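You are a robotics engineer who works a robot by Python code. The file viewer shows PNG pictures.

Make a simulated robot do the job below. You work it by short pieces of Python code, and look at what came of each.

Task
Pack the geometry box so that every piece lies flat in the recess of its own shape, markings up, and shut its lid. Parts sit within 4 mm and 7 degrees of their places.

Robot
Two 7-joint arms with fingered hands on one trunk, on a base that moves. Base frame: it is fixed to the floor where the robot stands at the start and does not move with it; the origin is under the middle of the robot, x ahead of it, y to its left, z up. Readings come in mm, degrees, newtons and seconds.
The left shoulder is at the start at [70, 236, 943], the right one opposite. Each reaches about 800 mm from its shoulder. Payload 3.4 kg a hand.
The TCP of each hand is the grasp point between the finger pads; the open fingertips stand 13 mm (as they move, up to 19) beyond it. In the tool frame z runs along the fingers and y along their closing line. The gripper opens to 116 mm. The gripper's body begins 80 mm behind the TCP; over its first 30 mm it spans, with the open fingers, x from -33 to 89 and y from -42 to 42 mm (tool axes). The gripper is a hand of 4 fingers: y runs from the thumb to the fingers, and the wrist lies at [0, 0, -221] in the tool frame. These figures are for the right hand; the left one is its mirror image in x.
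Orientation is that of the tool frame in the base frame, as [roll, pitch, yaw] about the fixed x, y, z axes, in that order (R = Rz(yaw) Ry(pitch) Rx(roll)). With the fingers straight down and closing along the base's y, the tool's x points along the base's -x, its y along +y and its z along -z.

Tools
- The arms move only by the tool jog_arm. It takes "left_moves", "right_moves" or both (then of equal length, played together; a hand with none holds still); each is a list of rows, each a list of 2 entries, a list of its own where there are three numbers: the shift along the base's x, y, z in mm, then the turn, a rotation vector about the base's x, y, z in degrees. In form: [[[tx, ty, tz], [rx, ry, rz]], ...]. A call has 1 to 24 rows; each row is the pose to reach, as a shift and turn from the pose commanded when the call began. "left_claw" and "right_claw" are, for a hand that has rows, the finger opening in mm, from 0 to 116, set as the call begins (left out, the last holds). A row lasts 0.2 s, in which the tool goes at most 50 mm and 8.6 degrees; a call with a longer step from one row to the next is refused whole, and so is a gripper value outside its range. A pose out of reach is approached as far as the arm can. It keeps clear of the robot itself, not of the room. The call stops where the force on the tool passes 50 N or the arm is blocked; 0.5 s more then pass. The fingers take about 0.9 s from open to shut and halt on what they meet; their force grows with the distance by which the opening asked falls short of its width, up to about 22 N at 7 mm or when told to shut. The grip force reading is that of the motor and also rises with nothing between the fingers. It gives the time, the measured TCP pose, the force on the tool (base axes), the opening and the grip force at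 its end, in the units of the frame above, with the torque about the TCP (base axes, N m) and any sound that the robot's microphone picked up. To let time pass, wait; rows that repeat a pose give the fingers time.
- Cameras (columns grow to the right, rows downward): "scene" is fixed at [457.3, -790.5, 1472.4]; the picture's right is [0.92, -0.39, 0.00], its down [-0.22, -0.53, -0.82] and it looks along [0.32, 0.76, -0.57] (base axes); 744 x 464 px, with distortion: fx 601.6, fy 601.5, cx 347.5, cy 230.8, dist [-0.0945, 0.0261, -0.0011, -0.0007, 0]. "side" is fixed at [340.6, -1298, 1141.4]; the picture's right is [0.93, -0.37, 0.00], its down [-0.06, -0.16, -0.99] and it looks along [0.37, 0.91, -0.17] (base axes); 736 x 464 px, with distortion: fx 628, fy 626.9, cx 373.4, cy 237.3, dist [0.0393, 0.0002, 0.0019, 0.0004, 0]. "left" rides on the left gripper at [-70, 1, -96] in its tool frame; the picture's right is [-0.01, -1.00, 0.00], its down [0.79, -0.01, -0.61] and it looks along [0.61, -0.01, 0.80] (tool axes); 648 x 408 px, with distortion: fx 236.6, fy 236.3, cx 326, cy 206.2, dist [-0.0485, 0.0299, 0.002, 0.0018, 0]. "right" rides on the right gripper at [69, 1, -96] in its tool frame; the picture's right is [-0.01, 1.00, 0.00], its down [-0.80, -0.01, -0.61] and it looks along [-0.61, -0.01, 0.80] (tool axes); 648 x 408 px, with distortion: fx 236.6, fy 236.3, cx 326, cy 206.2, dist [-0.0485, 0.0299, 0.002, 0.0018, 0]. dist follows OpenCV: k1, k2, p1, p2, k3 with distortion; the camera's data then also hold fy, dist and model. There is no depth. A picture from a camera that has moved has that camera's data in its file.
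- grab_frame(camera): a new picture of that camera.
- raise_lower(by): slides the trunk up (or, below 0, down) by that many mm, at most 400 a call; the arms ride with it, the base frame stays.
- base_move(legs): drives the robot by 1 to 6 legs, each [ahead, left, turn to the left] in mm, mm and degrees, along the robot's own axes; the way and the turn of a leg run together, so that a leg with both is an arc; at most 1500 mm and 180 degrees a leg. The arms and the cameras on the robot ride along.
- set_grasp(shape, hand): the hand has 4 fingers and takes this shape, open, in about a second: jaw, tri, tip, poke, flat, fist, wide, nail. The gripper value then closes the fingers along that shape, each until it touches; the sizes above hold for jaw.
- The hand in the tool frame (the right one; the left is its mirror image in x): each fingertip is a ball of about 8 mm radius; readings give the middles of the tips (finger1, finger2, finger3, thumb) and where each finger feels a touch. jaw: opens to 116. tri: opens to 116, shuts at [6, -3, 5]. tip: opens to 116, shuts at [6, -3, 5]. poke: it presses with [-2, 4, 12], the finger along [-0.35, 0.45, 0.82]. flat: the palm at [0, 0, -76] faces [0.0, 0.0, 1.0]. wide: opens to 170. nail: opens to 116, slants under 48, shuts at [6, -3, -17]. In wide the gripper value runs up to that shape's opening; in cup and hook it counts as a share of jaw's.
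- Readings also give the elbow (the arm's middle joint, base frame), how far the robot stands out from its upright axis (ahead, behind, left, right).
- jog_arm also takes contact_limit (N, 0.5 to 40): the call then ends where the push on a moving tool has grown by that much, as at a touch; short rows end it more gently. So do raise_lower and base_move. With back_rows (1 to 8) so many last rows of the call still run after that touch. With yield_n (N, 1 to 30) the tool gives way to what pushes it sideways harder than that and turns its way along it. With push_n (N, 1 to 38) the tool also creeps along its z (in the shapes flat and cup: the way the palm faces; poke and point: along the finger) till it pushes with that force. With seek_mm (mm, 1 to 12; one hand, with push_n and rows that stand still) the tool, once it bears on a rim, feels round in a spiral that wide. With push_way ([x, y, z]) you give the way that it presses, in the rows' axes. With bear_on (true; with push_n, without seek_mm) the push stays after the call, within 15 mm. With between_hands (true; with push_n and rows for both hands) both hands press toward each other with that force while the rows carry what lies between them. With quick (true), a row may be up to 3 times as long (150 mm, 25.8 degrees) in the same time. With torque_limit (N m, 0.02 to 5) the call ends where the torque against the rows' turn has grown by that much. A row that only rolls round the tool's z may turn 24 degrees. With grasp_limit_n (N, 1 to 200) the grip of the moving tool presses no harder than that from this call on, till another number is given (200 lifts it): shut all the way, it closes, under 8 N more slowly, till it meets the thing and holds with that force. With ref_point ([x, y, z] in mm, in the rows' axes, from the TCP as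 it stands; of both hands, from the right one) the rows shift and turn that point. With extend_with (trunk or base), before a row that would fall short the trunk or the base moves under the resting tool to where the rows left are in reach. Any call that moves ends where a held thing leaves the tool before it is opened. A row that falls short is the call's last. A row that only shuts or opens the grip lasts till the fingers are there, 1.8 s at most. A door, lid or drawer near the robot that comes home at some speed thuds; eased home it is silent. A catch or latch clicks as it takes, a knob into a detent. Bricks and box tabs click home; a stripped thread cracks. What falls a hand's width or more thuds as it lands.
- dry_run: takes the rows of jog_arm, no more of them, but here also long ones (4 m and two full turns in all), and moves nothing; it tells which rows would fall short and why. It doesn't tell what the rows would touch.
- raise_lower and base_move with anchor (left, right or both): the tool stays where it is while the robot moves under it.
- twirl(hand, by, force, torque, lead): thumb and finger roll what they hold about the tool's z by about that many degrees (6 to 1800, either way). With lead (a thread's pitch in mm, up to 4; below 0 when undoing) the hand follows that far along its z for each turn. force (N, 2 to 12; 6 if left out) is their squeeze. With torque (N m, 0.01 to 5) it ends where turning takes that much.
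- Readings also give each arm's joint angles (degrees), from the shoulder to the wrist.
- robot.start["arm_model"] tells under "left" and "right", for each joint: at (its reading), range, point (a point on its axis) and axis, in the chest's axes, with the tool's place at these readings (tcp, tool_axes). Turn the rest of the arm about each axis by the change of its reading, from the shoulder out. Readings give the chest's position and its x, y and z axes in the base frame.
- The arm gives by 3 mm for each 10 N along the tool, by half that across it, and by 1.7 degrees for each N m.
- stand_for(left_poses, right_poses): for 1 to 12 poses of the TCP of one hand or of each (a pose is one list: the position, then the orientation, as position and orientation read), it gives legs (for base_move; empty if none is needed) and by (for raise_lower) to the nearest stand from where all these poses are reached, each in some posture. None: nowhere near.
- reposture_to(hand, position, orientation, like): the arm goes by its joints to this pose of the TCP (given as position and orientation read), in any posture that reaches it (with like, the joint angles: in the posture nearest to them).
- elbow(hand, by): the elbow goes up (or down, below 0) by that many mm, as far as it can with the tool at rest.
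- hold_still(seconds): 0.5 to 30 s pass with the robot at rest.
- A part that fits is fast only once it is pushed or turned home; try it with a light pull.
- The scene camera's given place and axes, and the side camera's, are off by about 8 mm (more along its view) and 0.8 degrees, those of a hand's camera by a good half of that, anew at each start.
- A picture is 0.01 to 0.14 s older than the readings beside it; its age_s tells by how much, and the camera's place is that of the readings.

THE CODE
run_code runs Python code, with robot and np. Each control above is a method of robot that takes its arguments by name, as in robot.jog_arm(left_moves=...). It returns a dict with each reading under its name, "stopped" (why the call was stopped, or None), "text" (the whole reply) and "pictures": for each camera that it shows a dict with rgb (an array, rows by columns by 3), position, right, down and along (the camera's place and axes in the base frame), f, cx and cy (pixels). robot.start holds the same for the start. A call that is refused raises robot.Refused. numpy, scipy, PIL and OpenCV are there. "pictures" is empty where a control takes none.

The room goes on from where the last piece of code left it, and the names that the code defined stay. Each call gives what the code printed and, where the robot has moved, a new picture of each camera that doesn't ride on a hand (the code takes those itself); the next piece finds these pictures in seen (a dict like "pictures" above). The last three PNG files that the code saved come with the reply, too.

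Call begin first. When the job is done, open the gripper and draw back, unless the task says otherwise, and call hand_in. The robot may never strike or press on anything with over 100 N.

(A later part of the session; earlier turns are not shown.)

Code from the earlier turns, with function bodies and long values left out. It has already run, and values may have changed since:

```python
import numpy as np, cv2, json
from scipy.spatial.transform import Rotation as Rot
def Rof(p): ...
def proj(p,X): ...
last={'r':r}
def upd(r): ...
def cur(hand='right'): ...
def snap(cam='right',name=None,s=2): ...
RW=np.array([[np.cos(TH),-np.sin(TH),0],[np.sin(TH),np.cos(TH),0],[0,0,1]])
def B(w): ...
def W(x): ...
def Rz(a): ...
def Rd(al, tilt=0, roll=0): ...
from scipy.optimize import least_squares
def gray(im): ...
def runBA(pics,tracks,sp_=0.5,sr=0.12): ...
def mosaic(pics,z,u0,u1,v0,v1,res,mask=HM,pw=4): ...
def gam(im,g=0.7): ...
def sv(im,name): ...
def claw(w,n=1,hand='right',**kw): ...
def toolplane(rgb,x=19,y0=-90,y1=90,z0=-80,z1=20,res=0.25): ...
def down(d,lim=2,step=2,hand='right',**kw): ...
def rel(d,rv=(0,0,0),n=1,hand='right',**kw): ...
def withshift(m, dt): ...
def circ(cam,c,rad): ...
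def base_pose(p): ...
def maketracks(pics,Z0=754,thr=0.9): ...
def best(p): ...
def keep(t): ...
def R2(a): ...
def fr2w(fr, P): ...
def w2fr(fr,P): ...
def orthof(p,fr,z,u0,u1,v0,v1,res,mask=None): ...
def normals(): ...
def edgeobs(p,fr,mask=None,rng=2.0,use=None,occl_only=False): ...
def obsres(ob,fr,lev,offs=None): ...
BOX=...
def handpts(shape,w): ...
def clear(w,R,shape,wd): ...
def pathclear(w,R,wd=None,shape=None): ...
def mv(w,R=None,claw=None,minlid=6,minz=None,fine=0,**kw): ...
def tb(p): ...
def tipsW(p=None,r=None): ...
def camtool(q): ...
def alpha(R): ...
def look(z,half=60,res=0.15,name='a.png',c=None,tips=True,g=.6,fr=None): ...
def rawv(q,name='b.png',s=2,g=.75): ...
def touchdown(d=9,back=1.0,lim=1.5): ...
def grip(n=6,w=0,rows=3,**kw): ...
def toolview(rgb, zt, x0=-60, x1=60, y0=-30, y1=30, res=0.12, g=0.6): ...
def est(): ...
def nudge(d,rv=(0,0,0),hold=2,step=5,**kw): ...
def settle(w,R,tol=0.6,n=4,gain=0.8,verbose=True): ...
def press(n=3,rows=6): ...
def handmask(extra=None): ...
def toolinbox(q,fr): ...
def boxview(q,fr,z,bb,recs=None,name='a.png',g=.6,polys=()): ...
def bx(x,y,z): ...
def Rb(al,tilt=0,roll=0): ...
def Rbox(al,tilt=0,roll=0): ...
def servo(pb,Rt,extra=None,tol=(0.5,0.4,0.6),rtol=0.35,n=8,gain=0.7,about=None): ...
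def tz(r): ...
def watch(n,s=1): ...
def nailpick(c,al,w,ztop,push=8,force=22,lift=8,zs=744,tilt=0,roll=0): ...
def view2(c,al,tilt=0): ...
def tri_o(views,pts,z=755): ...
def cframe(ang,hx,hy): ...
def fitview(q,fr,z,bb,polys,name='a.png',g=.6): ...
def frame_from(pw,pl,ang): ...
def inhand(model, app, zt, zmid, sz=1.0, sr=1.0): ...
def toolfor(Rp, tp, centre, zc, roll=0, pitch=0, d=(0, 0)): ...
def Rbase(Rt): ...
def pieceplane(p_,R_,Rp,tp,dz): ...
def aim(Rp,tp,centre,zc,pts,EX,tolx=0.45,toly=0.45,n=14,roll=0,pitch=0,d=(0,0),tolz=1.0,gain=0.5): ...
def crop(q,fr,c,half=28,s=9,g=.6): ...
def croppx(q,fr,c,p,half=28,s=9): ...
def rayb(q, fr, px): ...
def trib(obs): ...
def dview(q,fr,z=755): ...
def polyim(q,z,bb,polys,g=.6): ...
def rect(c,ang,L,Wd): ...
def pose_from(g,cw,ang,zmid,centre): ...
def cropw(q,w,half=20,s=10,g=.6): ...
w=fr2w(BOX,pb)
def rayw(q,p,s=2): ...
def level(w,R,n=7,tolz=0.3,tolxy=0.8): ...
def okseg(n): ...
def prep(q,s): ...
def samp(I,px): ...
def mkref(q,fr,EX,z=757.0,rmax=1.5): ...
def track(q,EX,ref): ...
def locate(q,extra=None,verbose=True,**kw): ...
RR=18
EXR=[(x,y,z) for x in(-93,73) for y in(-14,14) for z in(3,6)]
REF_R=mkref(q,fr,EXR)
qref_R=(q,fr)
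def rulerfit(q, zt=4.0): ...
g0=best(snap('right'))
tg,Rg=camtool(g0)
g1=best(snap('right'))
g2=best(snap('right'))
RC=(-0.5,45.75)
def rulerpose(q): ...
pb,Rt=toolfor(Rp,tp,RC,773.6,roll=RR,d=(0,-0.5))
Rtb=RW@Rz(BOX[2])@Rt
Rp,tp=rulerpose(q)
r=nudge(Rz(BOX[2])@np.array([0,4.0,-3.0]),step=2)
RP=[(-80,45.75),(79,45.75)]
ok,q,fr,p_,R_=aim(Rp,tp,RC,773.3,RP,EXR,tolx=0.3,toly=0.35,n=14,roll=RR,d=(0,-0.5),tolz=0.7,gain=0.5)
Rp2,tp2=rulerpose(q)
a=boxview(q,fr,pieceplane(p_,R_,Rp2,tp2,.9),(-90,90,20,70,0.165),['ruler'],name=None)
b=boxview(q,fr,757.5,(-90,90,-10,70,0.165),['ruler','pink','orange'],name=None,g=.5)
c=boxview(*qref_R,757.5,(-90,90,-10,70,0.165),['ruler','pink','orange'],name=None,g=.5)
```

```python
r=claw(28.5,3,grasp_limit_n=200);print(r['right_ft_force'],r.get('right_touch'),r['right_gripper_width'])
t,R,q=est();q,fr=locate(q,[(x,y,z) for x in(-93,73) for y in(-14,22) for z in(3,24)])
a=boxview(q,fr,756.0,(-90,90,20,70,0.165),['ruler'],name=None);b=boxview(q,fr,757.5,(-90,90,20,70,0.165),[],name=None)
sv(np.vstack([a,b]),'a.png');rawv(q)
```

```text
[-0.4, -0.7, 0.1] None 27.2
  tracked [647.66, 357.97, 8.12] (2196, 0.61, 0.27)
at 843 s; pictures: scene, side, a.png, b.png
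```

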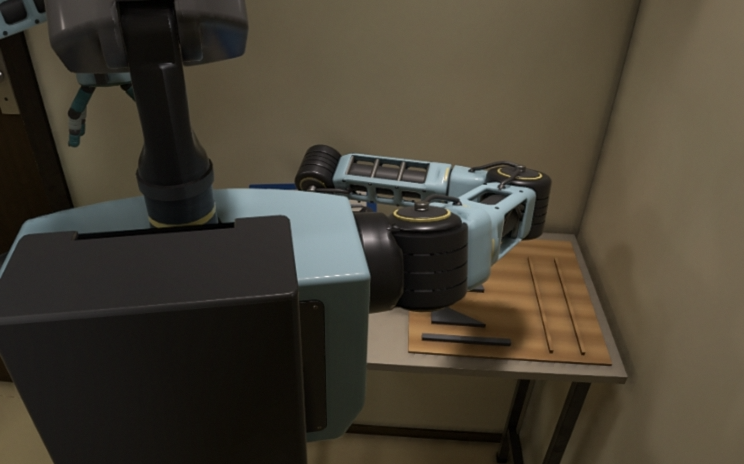

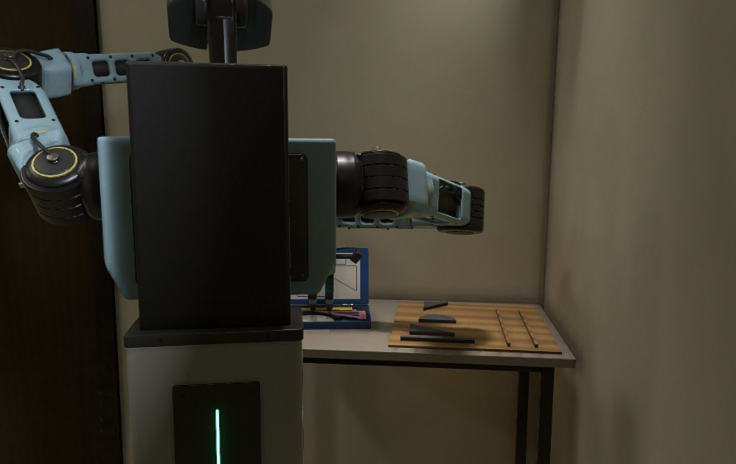

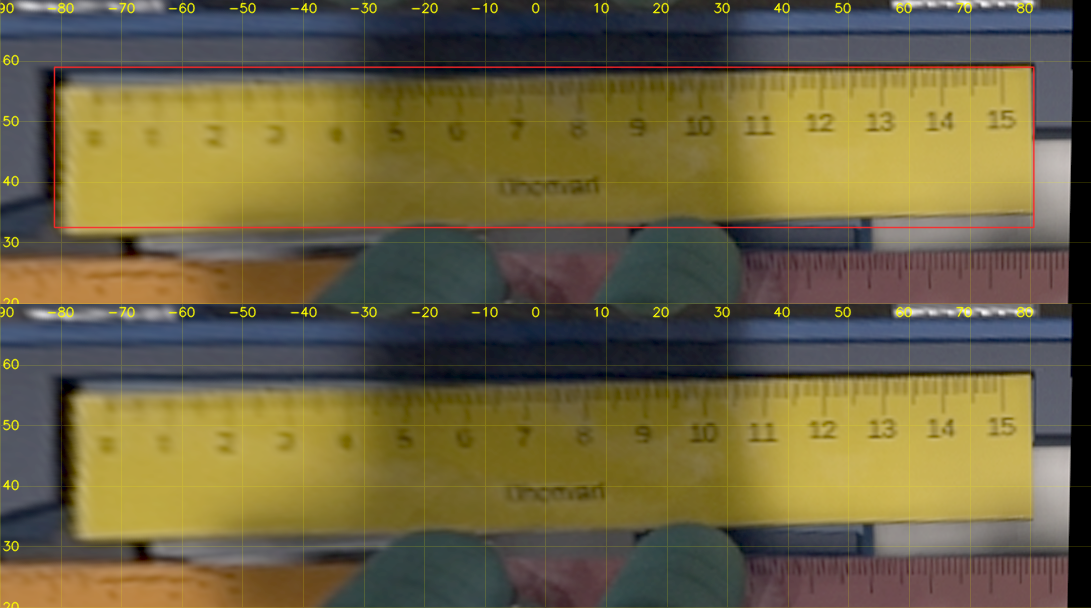

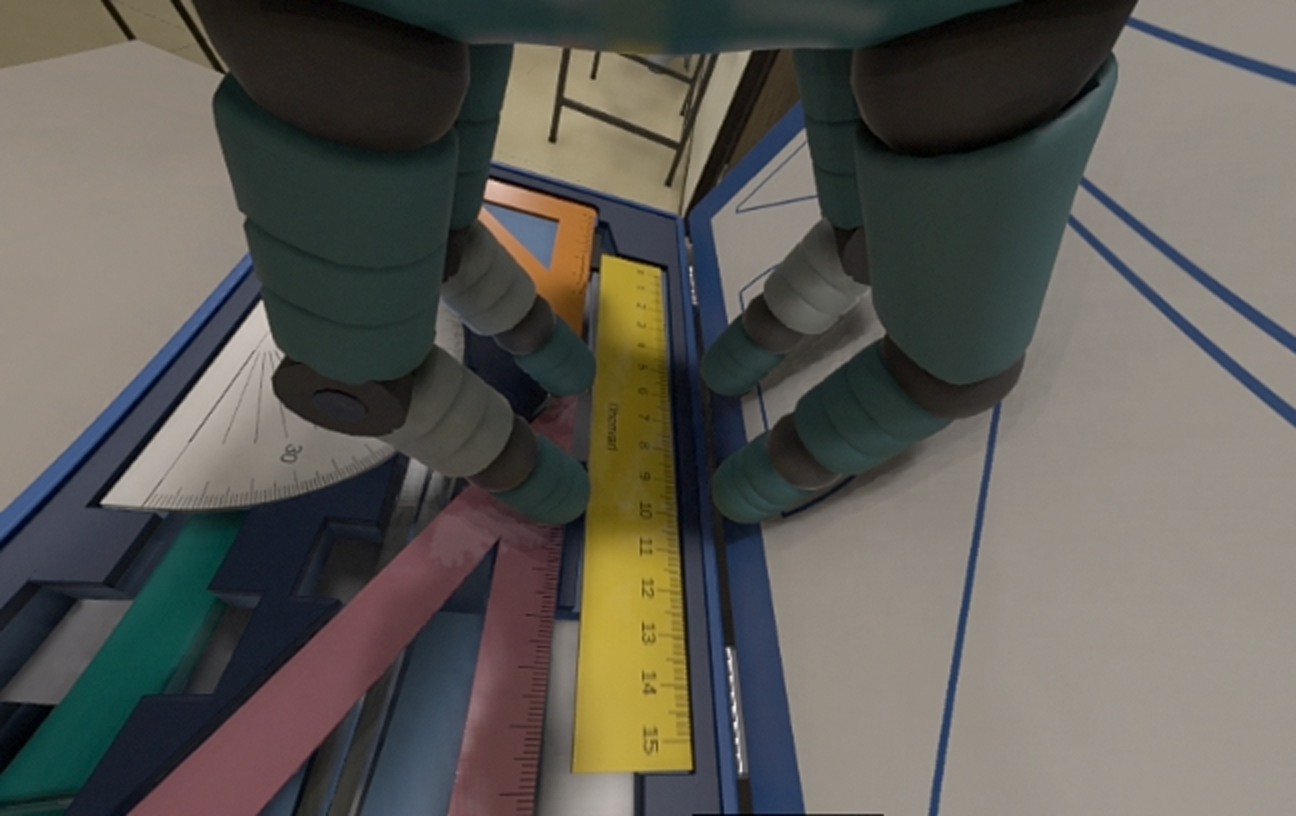

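```python
qS=(q,fr);REF=None
r=mv(fr2w(BOX,np.array([10,28,790.])),Rb(90,0,RR),step=5,minlid=0,grasp_limit_n=5)
r=mv(fr2w(BOX,np.array([10,-10,803.])),Rb(90),step=12,rstep=5)
r=mv(fr2w(BOX,np.array([40,-10,800.])),Rb(0),step=12,rstep=7)
FV=[]
for x,y in ((78,12),(0,12),(-72,12)):
    r=mv(fr2w(BOX,np.array([x,y,785.])),Rb(0),step=12,claw=90);upd(robot.hold_still(seconds=.5))
    t,R,q=est();FV.append(locate(q))
a=crop(*FV[0],(75,47,756),half=30,s=8);b=crop(*FV[2],(-72,45,756),half=30,s=8)
sv(np.vstack([a,b]),'a.png');rawv(FV[1][0],'b.png')
```

```text
at [655.  385.7 789.4] err [ 1.3 -1.2 -0.6] rot [-0.1 -0.2  0. ] clr [  2. 128. 757.] elb u 962 q7 75 F [0.9, -0.5, 0.1] w 27.2
at [658.3 349.2 803.6] err [-0.8  0.   0.6] rot [ 0.6  0.2 -0.2] clr [ 22. 145. 770.] elb u 947 q7 70 F [-0.2, -0.2, -0.1] w 27.5
at [689.1 352.8 799.2] err [ 0.3 -0.7 -0.8] rot [0.2 0.1 0. ] clr [ 48. 154. 787.] elb u 973 q7 156 F [-0.4, 1.0, -0.2] w 27.5
at [723.8 381.5 785.4] err [0.5 0.8 0.4] rot [-0.   0.2  0. ] clr [ 34. 127. 772.] elb u 990 q7 147 F [-0.3, 0.4, 1.0] w 90.7
  box seen at [647.69, 357.82, 8.24] n 33 inl 29 e [0.32, 0.1, -0.12] sd [0.33, 0.3, 0.13]
at [646.  370.7 785.4] err [-0.1  1.1  0.4] rot [-0.3 -0.  -0.1] clr [ 34. 126. 772.] elb u 934 q7 156 F [-0.2, 0.0, 0.2] w 90.7
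  box seen at [647.4, 357.1, 8.28] n 51 inl 43 e [0.93, 0.01, 0.02] sd [0.22, 0.18, 0.05]
at [574.6 359.1 783.3] err [-0.2 -0.2 -1.7] rot [-0.3 -0.1 -0.1] clr [ 34. 137. 772.] elb u 870 q7 162 F [0.8, -0.5, -0.2] w 90.7
  box seen at [647.48, 357.39, 8.31] n 24 inl 22 e [0.55, 0.06, 0.0] sd [0.26, 0.33, 0.1]
at 856 s; pictures: scene, side, a.png, b.png
```

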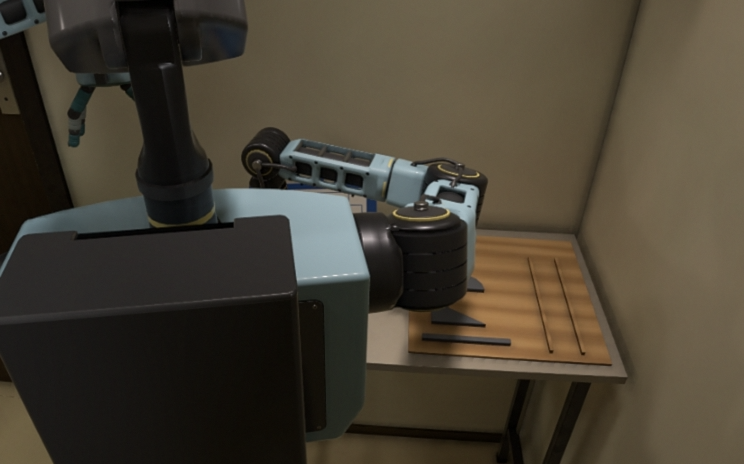

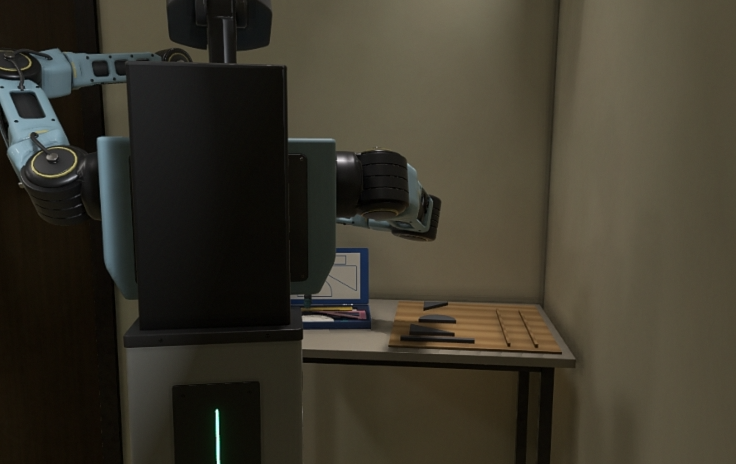

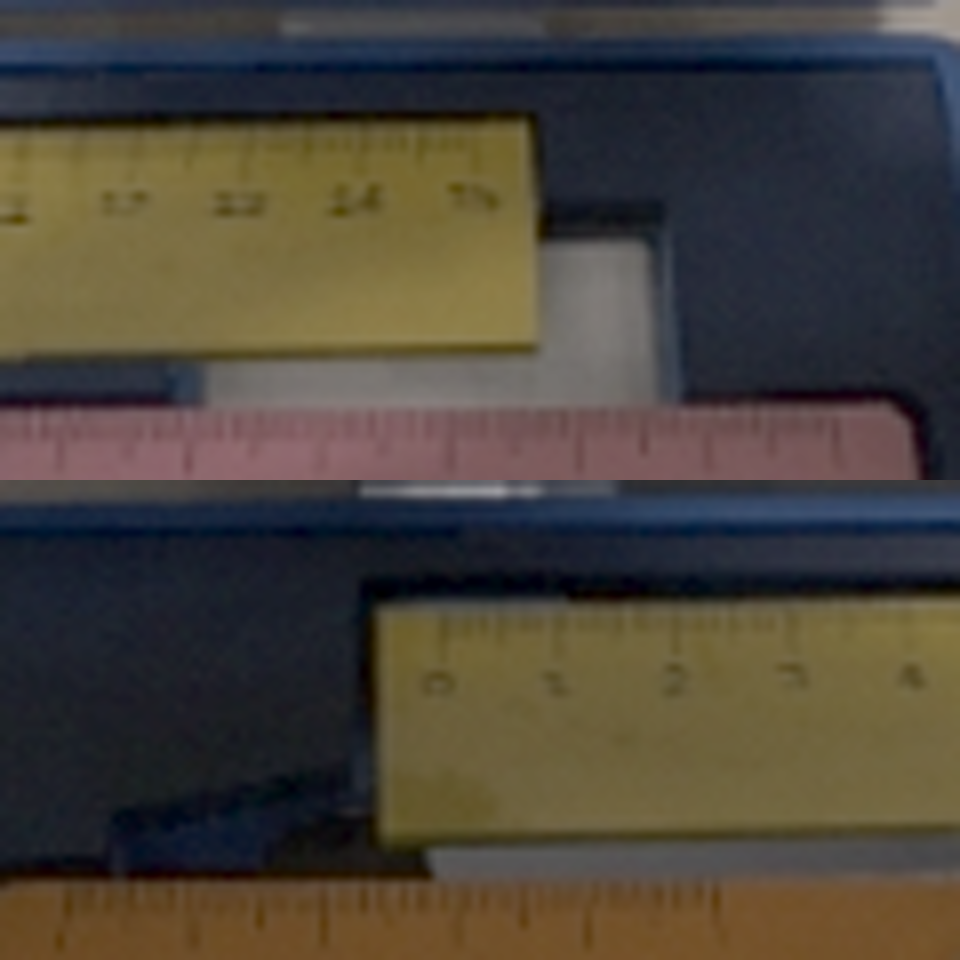

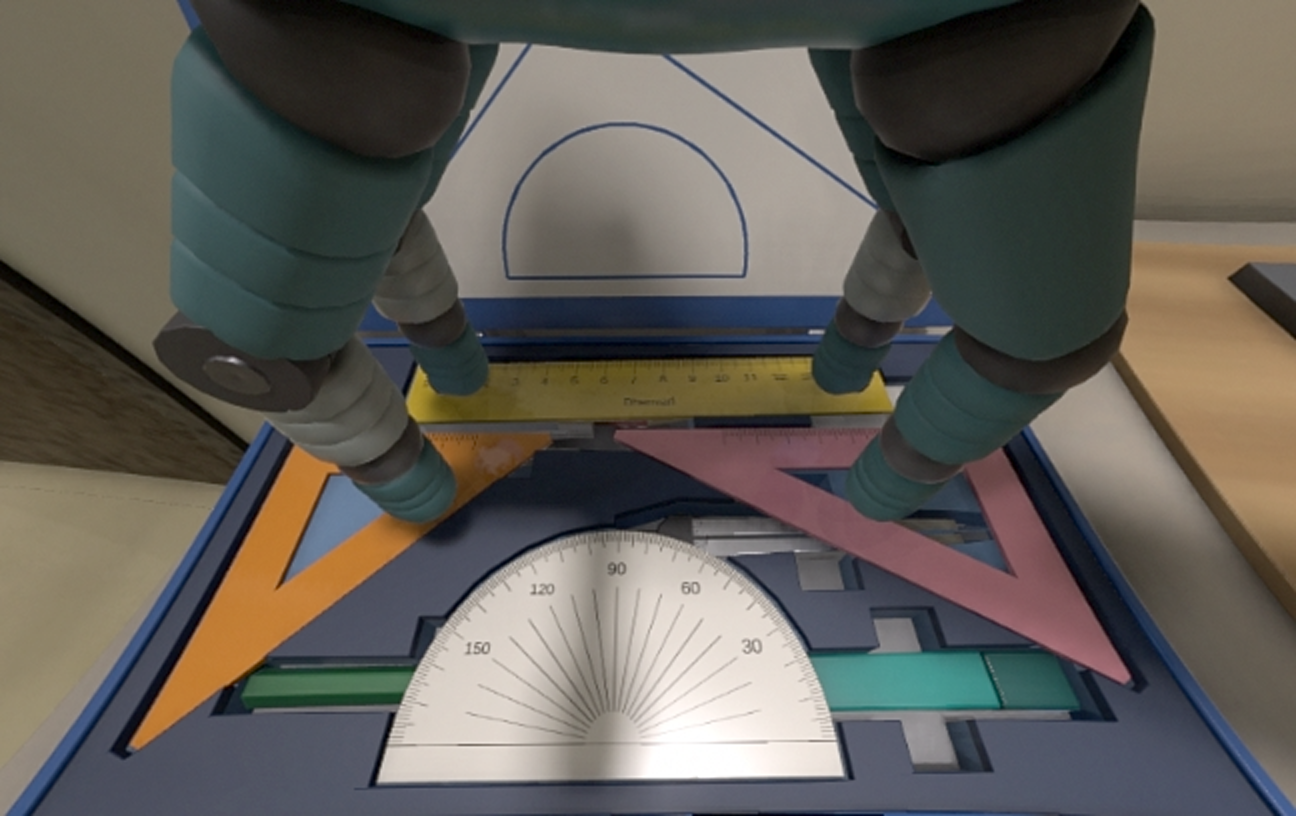

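```python
RU=[(-79.7,31.4),(80.2,34.7),(80.0,58.9),(-80.0,55.7)]
a=boxview(*FV[0],756,(20,125,-65,68,0.2),['ruler','pink','prot'],name=None,polys=[RU]);b=boxview(*FV[2],756,(-125,-20,-65,68,0.2),['ruler','orange','prot'],name=None,polys=[RU])
sv(np.hstack([b,a]),'a.png')
boxview(*FV[1],756,(-125,125,-68,68,0.22),['ruler','orange','prot','pink'],name='b.png',polys=[RU]);
```

```text
at 856 s; pictures: a.png, b.png
```

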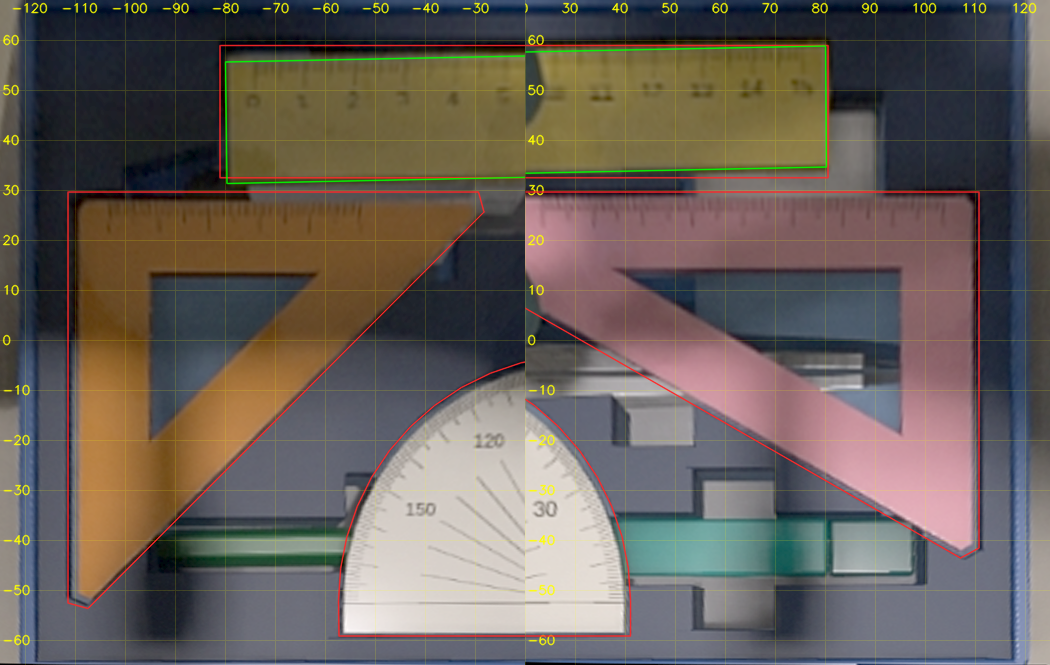

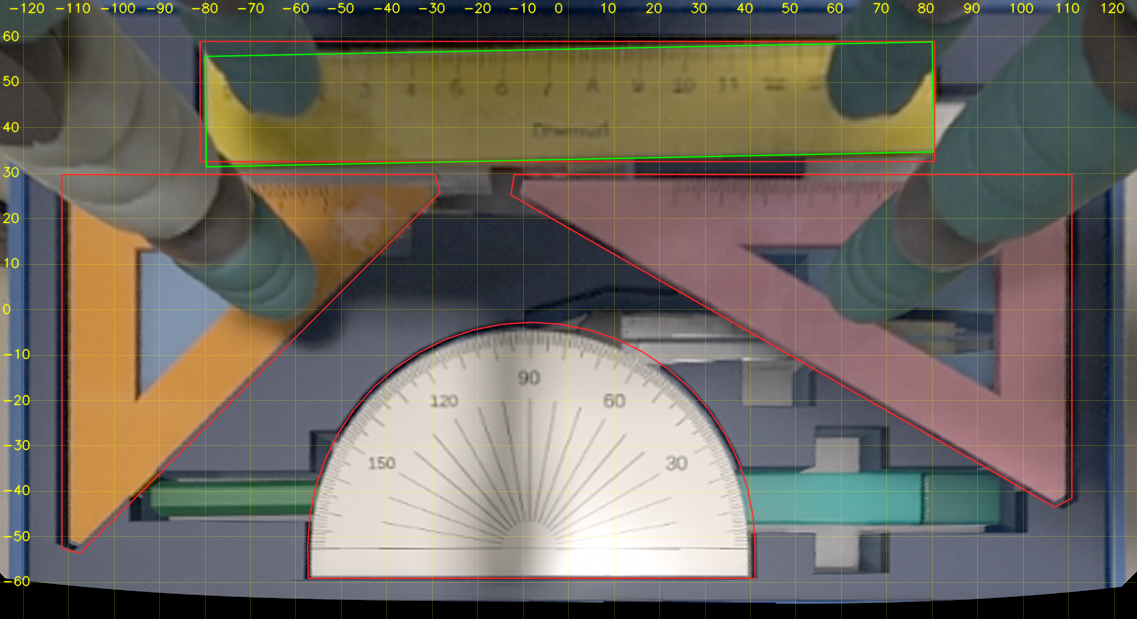

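```python
r=mv(fr2w(BOX,np.array([-20,-20,820.])),Rb(10),step=15,claw=24)
r=mv(fr2w(BOX,np.array([30,-15,860.])),Rb(60),step=15,rstep=7)
r=mv(fr2w(BOX,np.array([45,20,935.])),Rb(90),step=15,rstep=7)
r=mv(fr2w(BOX,np.array([45,85,930.])),Rb(90),step=12);upd(robot.hold_still(seconds=.5))
t,R,L1=est();rawv(L1,'a.png')
r=mv(fr2w(BOX,np.array([85,135,925.])),Rb(90),step=12);upd(robot.hold_still(seconds=.5))
t,R,L2=est();rawv(L2,'b.png');print(last['r']['right_joint angles'])
```

```text
at [630.6 334.3 821.3] err [-0.3 -0.8  1.3] rot [0.1 0.  0. ] clr [ 34. 148. 770.] elb u 925 q7 154 F [-0.3, 0.8, -0.6] w 23.5
at [680.1 347.4 862. ] err [0.5 0.3 2. ] rot [-0.1  0.1 -0.3] clr [ 75. 168. 808.] elb u 966 q7 99 F [0.6, -0.3, -1.3] w 24.0
at [689.3 384.6 932.9] err [-0.2  0.8 -2.1] rot [-0.3 -0.   0.1] clr [ 74. 133. 849.] elb u 956 q7 62 F [0.2, 0.2, -1.1] w 24.0
at [678.4 448.  931.6] err [-1.9 -0.2  1.6] rot [0.1 0.  0.1] clr [ 26.  68. 917.] elb u 922 q7 53 F [0.3, 1.0, -0.2] w 24.0
at [712.8 504.3 924.9] err [ 0.1  0.9 -0.1] rot [0.1 0.1 0.1] clr [ 21.  13. 912.] elb u 913 q7 39 F [-0.3, 0.0, -0.8] w 24.0
[89.0, 40.5, -75.1, 75.0, -94.7, 103.3, 39.4]
at 866 s; pictures: scene, side, a.png, b.png
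```

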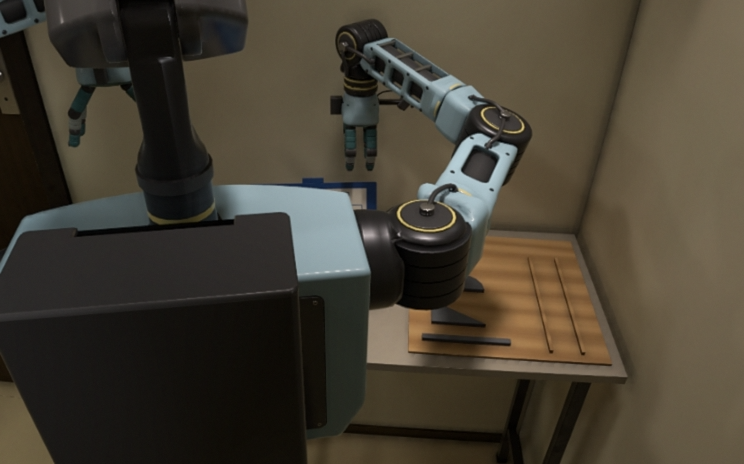

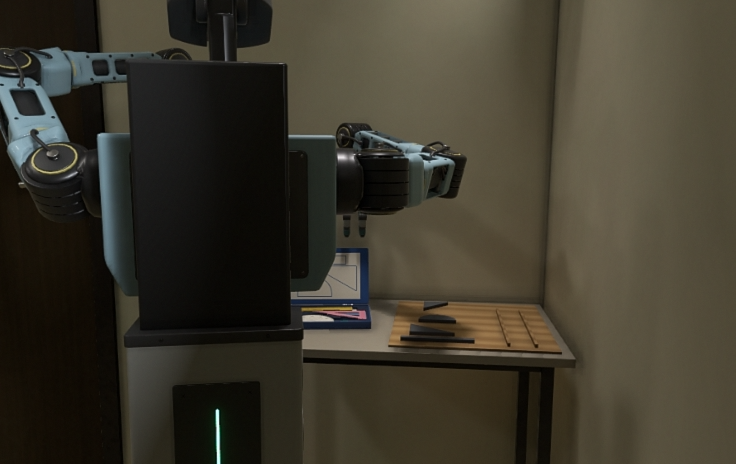

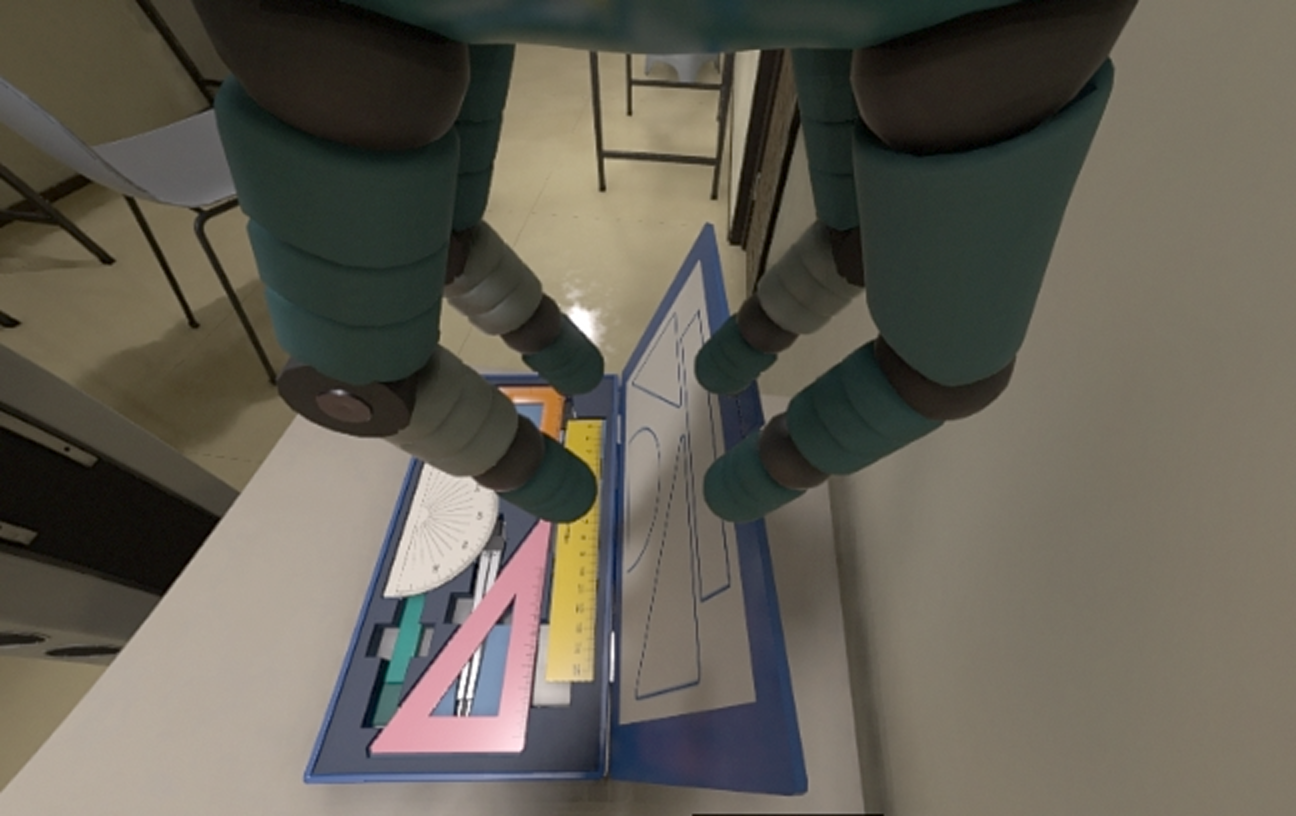

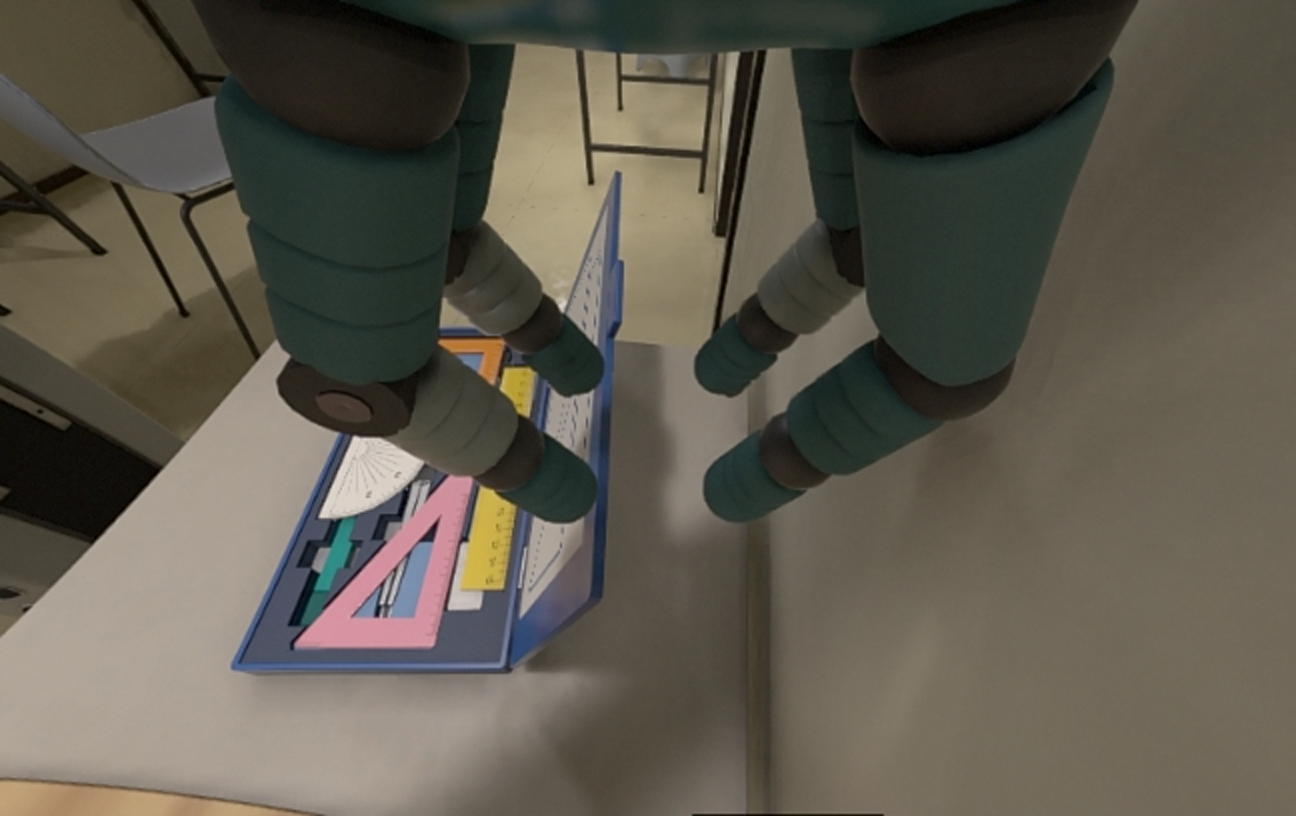

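```python
def rp(p): return np.array([647-((p[0]+.5)/2-.5),407-((p[1]+.5)/2-.5)])
def rayb2(q,px,fr=None):
    fr=BOX if fr is None else fr
    Rq=Rof(q);f=lambda x:(proj(q,(q['position']+100*(np.array([x[0],x[1],1.])@Rq))[None])[0]-px)
    x=least_squares(f,[(px[0]-326)/236,(px[1]-206)/236]).x;o=w2fr(fr,W(q['position']));d=w2fr(fr,W(q['position']+np.array([x[0],x[1],1.])@Rq))-o;return o,d/np.linalg.norm(d)
def tri2(obs):
    A=np.zeros((3,3));b=np.zeros(3);rs=[rayb2(*o) for o in obs]
    for o,d in rs: M=np.eye(3)-np.outer(d,d);A+=M;b+=M@o
    X=np.linalg.solve(A,b);return X.round(1),round(max(np.linalg.norm(np.cross(X-o,d)) for o,d in rs),2)
print('right top',tri2([(L1,rp((804,792))),(L2,rp((597,598)))]))
print('left top',tri2([(L1,rp((709,224))),(L2,rp((617,172)))]))
print('box back right',tri2([(L1,rp((607,777))),(L2,rp((511,668)))]),'front right',tri2([(L1,rp((305,779))),(L2,rp((232,667)))]))
print('hinge',tri2([(L1,rp((612,681))),(L2,rp((524,588)))]))
for p in [(621,260),(620,325),(612,337)]:
    o,d=rayb2(L2,rp(p));n=np.array([0,np.cos(np.radians(22)),-np.sin(np.radians(22))]);s=(np.array([0,70.5,760])-o)@n/(d@n);print(o+s*d)
def rows_to(poses):
    p0,R0=cur();return [[list(map(float,B(w)-p0)),list(map(float,Rot.from_matrix(R@R0.T).as_rotvec(degrees=True)))] for w,R in poses]
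for rollend in (30,45):
    P=[(fr2w(BOX,np.array([60,68-122*np.cos(np.radians(th)),762+122*np.sin(np.radians(th))])),Rb(90,0,rollend*np.clip((112-th)/90,0,1))) for th in (112,90,70,50,30,10)]+[(fr2w(BOX,np.array([60,-70,776.])),Rb(90,0,rollend))]
    print(robot.dry_run(right_moves=rows_to(P))['text'][:600])
```

```text
right top (array([118. , 121.5, 880.7]), np.float64(0.04))
left top (array([-120.6,  119.8,  881.5]), np.float64(0.45))
box back right (array([118. ,  67.6, 748.5]), np.float64(0.73)) front right (array([118.1, -66.9, 756.2]), np.float64(0.01))
hinge (array([ 78.9,  68.7, 750.2]), np.float64(0.99))
[-15.9 125.4 895.8]
[ 26.1 126.1 897.7]
[ 23.7 122.7 889.2]
right hand would fall short: row 5, 6, 7 (row 5: joint 4 at its end (1 is at the shoulder); short by 6.0 mm and 1.0 degrees; the last pose is in reach with the trunk moved by 50.0 mm; with extend_with the robot looks for a place from which the rows are in reach)
right fingertips at the last pose, as now bent (base frame): [[786.0, -97.0, 761.0], [750.0, -84.0, 761.0], [762.0, -51.0, 781.0], [797.0, -65.0, 781.0]]
right hand would fall short: row 5, 6, 7 (row 5: joint 4 at its end (1 is at the shoulder); short by 41.0 mm and 9.0 degrees; the last pose is in reach with the trunk moved by 50.0 mm; with extend_with the robot looks for a place from which the rows are in reach)
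right fingertips at the last pose, as now bent (base frame): [[787.0, -93.0, 757.0], [751.0, -80.0, 757.0], [761.0, -53.0, 786.0], [797.0, -67.0, 786.0]]
at 866 s; pictures: scene, side
```

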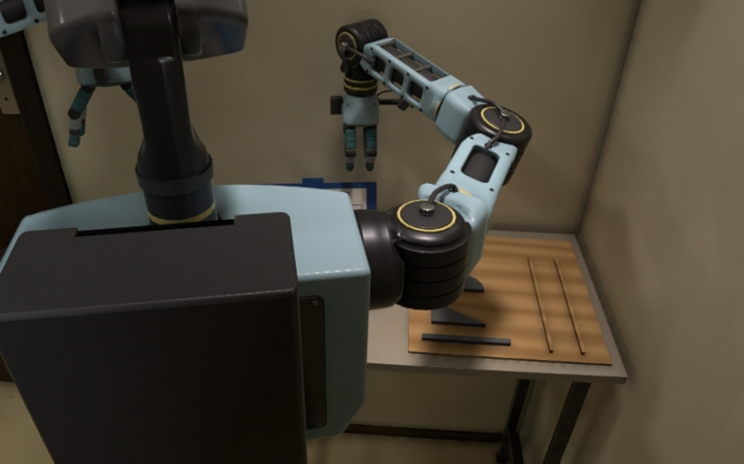

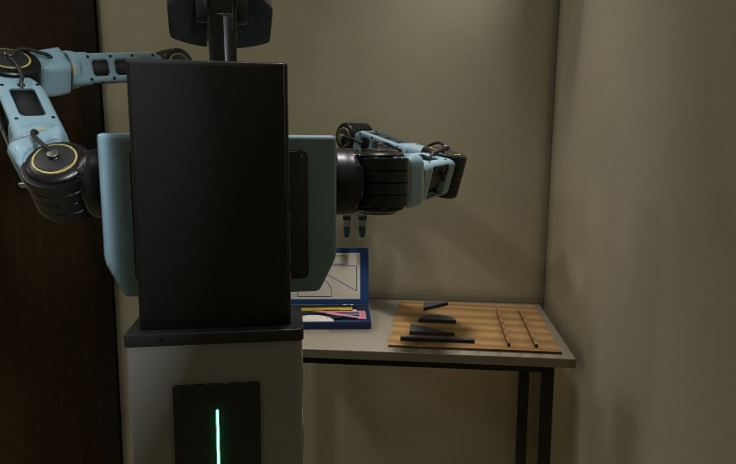

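```python
r=mv(fr2w(BOX,np.array([60,95,925.])),Rb(90),step=12,claw=20)
r=upd(robot.raise_lower(by=70));print(r['stopped'],W(cur()[0]),r['chest position'] if 'chest position' in r else '')
HL=np.array([68.7,759.8]);XL=54
def forkpose(th,rr,roll,off=1.5):
    a=np.radians(th);M=HL+rr*np.array([-np.cos(a),np.sin(a)])+off*np.array([np.sin(a),np.cos(a)]);f=np.radians(roll)
    T=M-4.7*np.array([np.sin(f),-np.cos(f)]);return fr2w(BOX,np.array([XL,T[0],T[1]])),Rb(90,0,roll)
P=[forkpose(th,122,30*np.clip((112-th)/90,0,1)) for th in (112,90,70,50,30,10)]+[(fr2w(BOX,np.array([XL,-62,778.])),Rb(90,0,30))]
print(robot.dry_run(right_moves=rows_to(P))['text'][:400])
w,R=forkpose(112,158,0);r=mv(w,R,step=12,minlid=2);upd(robot.hold_still(seconds=.5))
t,R,q=est();print(w2fr(BOX,t));rawv(q,'a.png')
```

```text
Traceback (most recent call last):
  File "code149", line 1, in <module>
    r=mv(fr2w(BOX,np.array([60,95,925.])),Rb(90),step=12,claw=20)
  File "code27", line 31, in mv
    r=go(B(w),R,quiet=True,claw=claw,**kw)
  File "code7", line 15, in go
    rows=rows_to(p,R,hand,step,rstep);more=len(rows)>24
TypeError: rows_to() takes 1 positional argument but 5 were given
at 866 s; pictures: none, as the robot has not moved
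```

```python
poserows=rows_to
import linecache
exec(''.join(linecache.getlines('code7')[7:12]))
r=mv(fr2w(BOX,np.array([60,95,925.])),Rb(90),step=12,claw=20)
r=upd(robot.raise_lower(by=70));print(r['stopped'],W(cur()[0]))
HL=np.array([68.7,759.8]);XL=54
def forkpose(th,rr,roll,off=1.5):
    a=np.radians(th);M=HL+rr*np.array([-np.cos(a),np.sin(a)])+off*np.array([np.sin(a),np.cos(a)]);f=np.radians(roll)
    T=M-4.7*np.array([np.sin(f),-np.cos(f)]);return fr2w(BOX,np.array([XL,T[0],T[1]])),Rb(90,0,roll)
w,R=forkpose(112,158,0);r=mv(w+[0,-10,10],R,step=12,minlid=2);r=mv(w,R,step=5,minlid=2);upd(robot.hold_still(seconds=.5))
P=[forkpose(th,122,30*np.clip((112-th)/90,0,1)) for th in (112,90,70,50,30,10)]+[(fr2w(BOX,np.array([XL,-62,778.])),Rb(90,0,30))]
print(robot.dry_run(right_moves=poserows(P))['text'][:400])
t,R,q=est();print(w2fr(BOX,t));rawv(q,'a.png')
```

```text
at [694.8 459.5 924.2] err [ 1.1 -0.8 -0.8] rot [-0. -0.  0.] clr [ 23.  12. 912.] elb u 930 q7 49 F [0.0, 0.2, -0.1] w 20.7
None [694.3 458.8 991.9]
at [682.4 483.1 921.9] err [-0.5 -0.2  1.5] rot [-0.2 -0.   0. ] clr [ 14.  34. 907.] elb u 909 q7 46 F [-0.3, -0.8, -0.8] w 20.7
at [684.  493.9 910.8] err [1.1 0.6 0.4] rot [ 0.2  0.  -0.1] clr [  8.  24. 897.] elb u 907 q7 44 F [-0.2, 1.1, 0.4] w 20.7
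every row is in reach
right fingertips at the last pose, as now bent (base frame): [[782.0, -84.0, 765.0], [747.0, -71.0, 764.0], [757.0, -41.0, 782.0], [793.0, -55.0, 783.0]]
[ 55.  129.3 910.6]
at 872 s; pictures: scene, side, a.png
```

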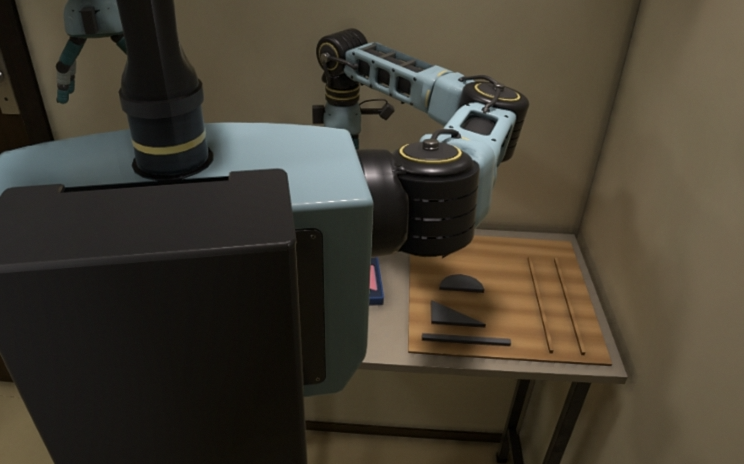

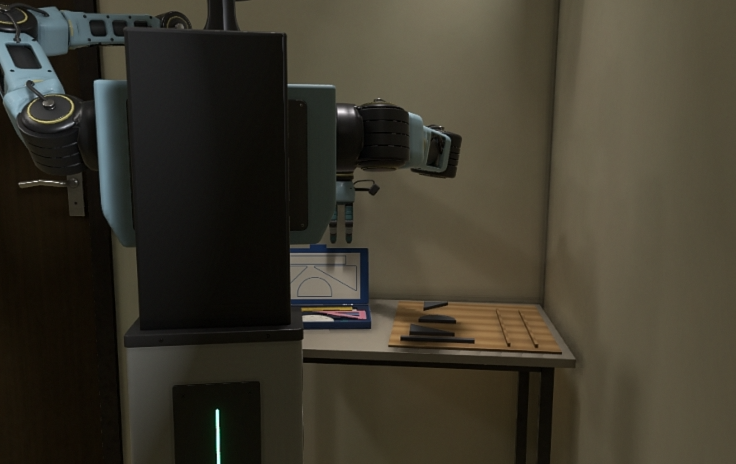

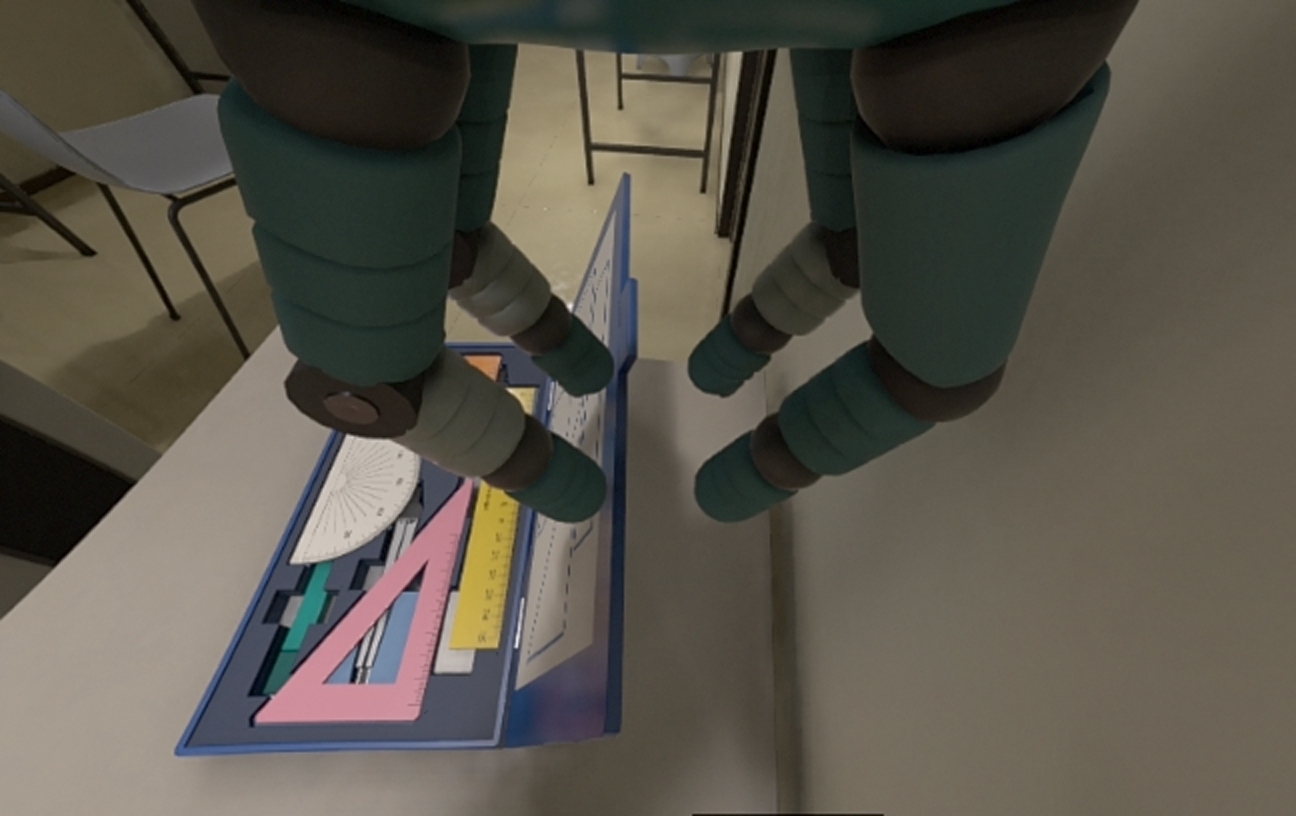

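```python
def runposes(P,**kw):
    r=upd(robot.jog_arm(right_moves=poserows(P),**kw));t,R,q=est()
    print(r['stopped'],'tcp box',w2fr(BOX,t),'F',r['right_ft_force'],'w',r['right_gripper_width'],'touch',r.get('right_touch'),[l for l in r['text'].split('\n') if 'sound' in l.lower() or 'hear' in l.lower()]);return q
q=runposes([forkpose(112,rr,0) for rr in np.linspace(154,122,9)],contact_limit=2)
rawv(q,'a.png')
if not last['r']['stopped']:
    rollf=lambda th:30*np.clip((112-th)/90,0,1)
    q=runposes([forkpose(th,122,rollf(th)) for th in np.linspace(110,76,18)],contact_limit=4)
    upd(robot.hold_still(seconds=1));print(last['r']['right_mean force'],last['r'].get('right_touch'))
    t,R,q=est();rawv(q,'b.png')
```

```text
None tcp box [ 52.3 116.2 874.4] F [-0.3, 0.7, 0.1] w 20.7 touch None []
None tcp box [ 53.4  39.6 884.1] F [0.5, -0.4, -0.4] w 20.7 touch None []
[0.09, -0.01, -0.09] None
at 880 s; pictures: scene, side, a.png, b.png
```

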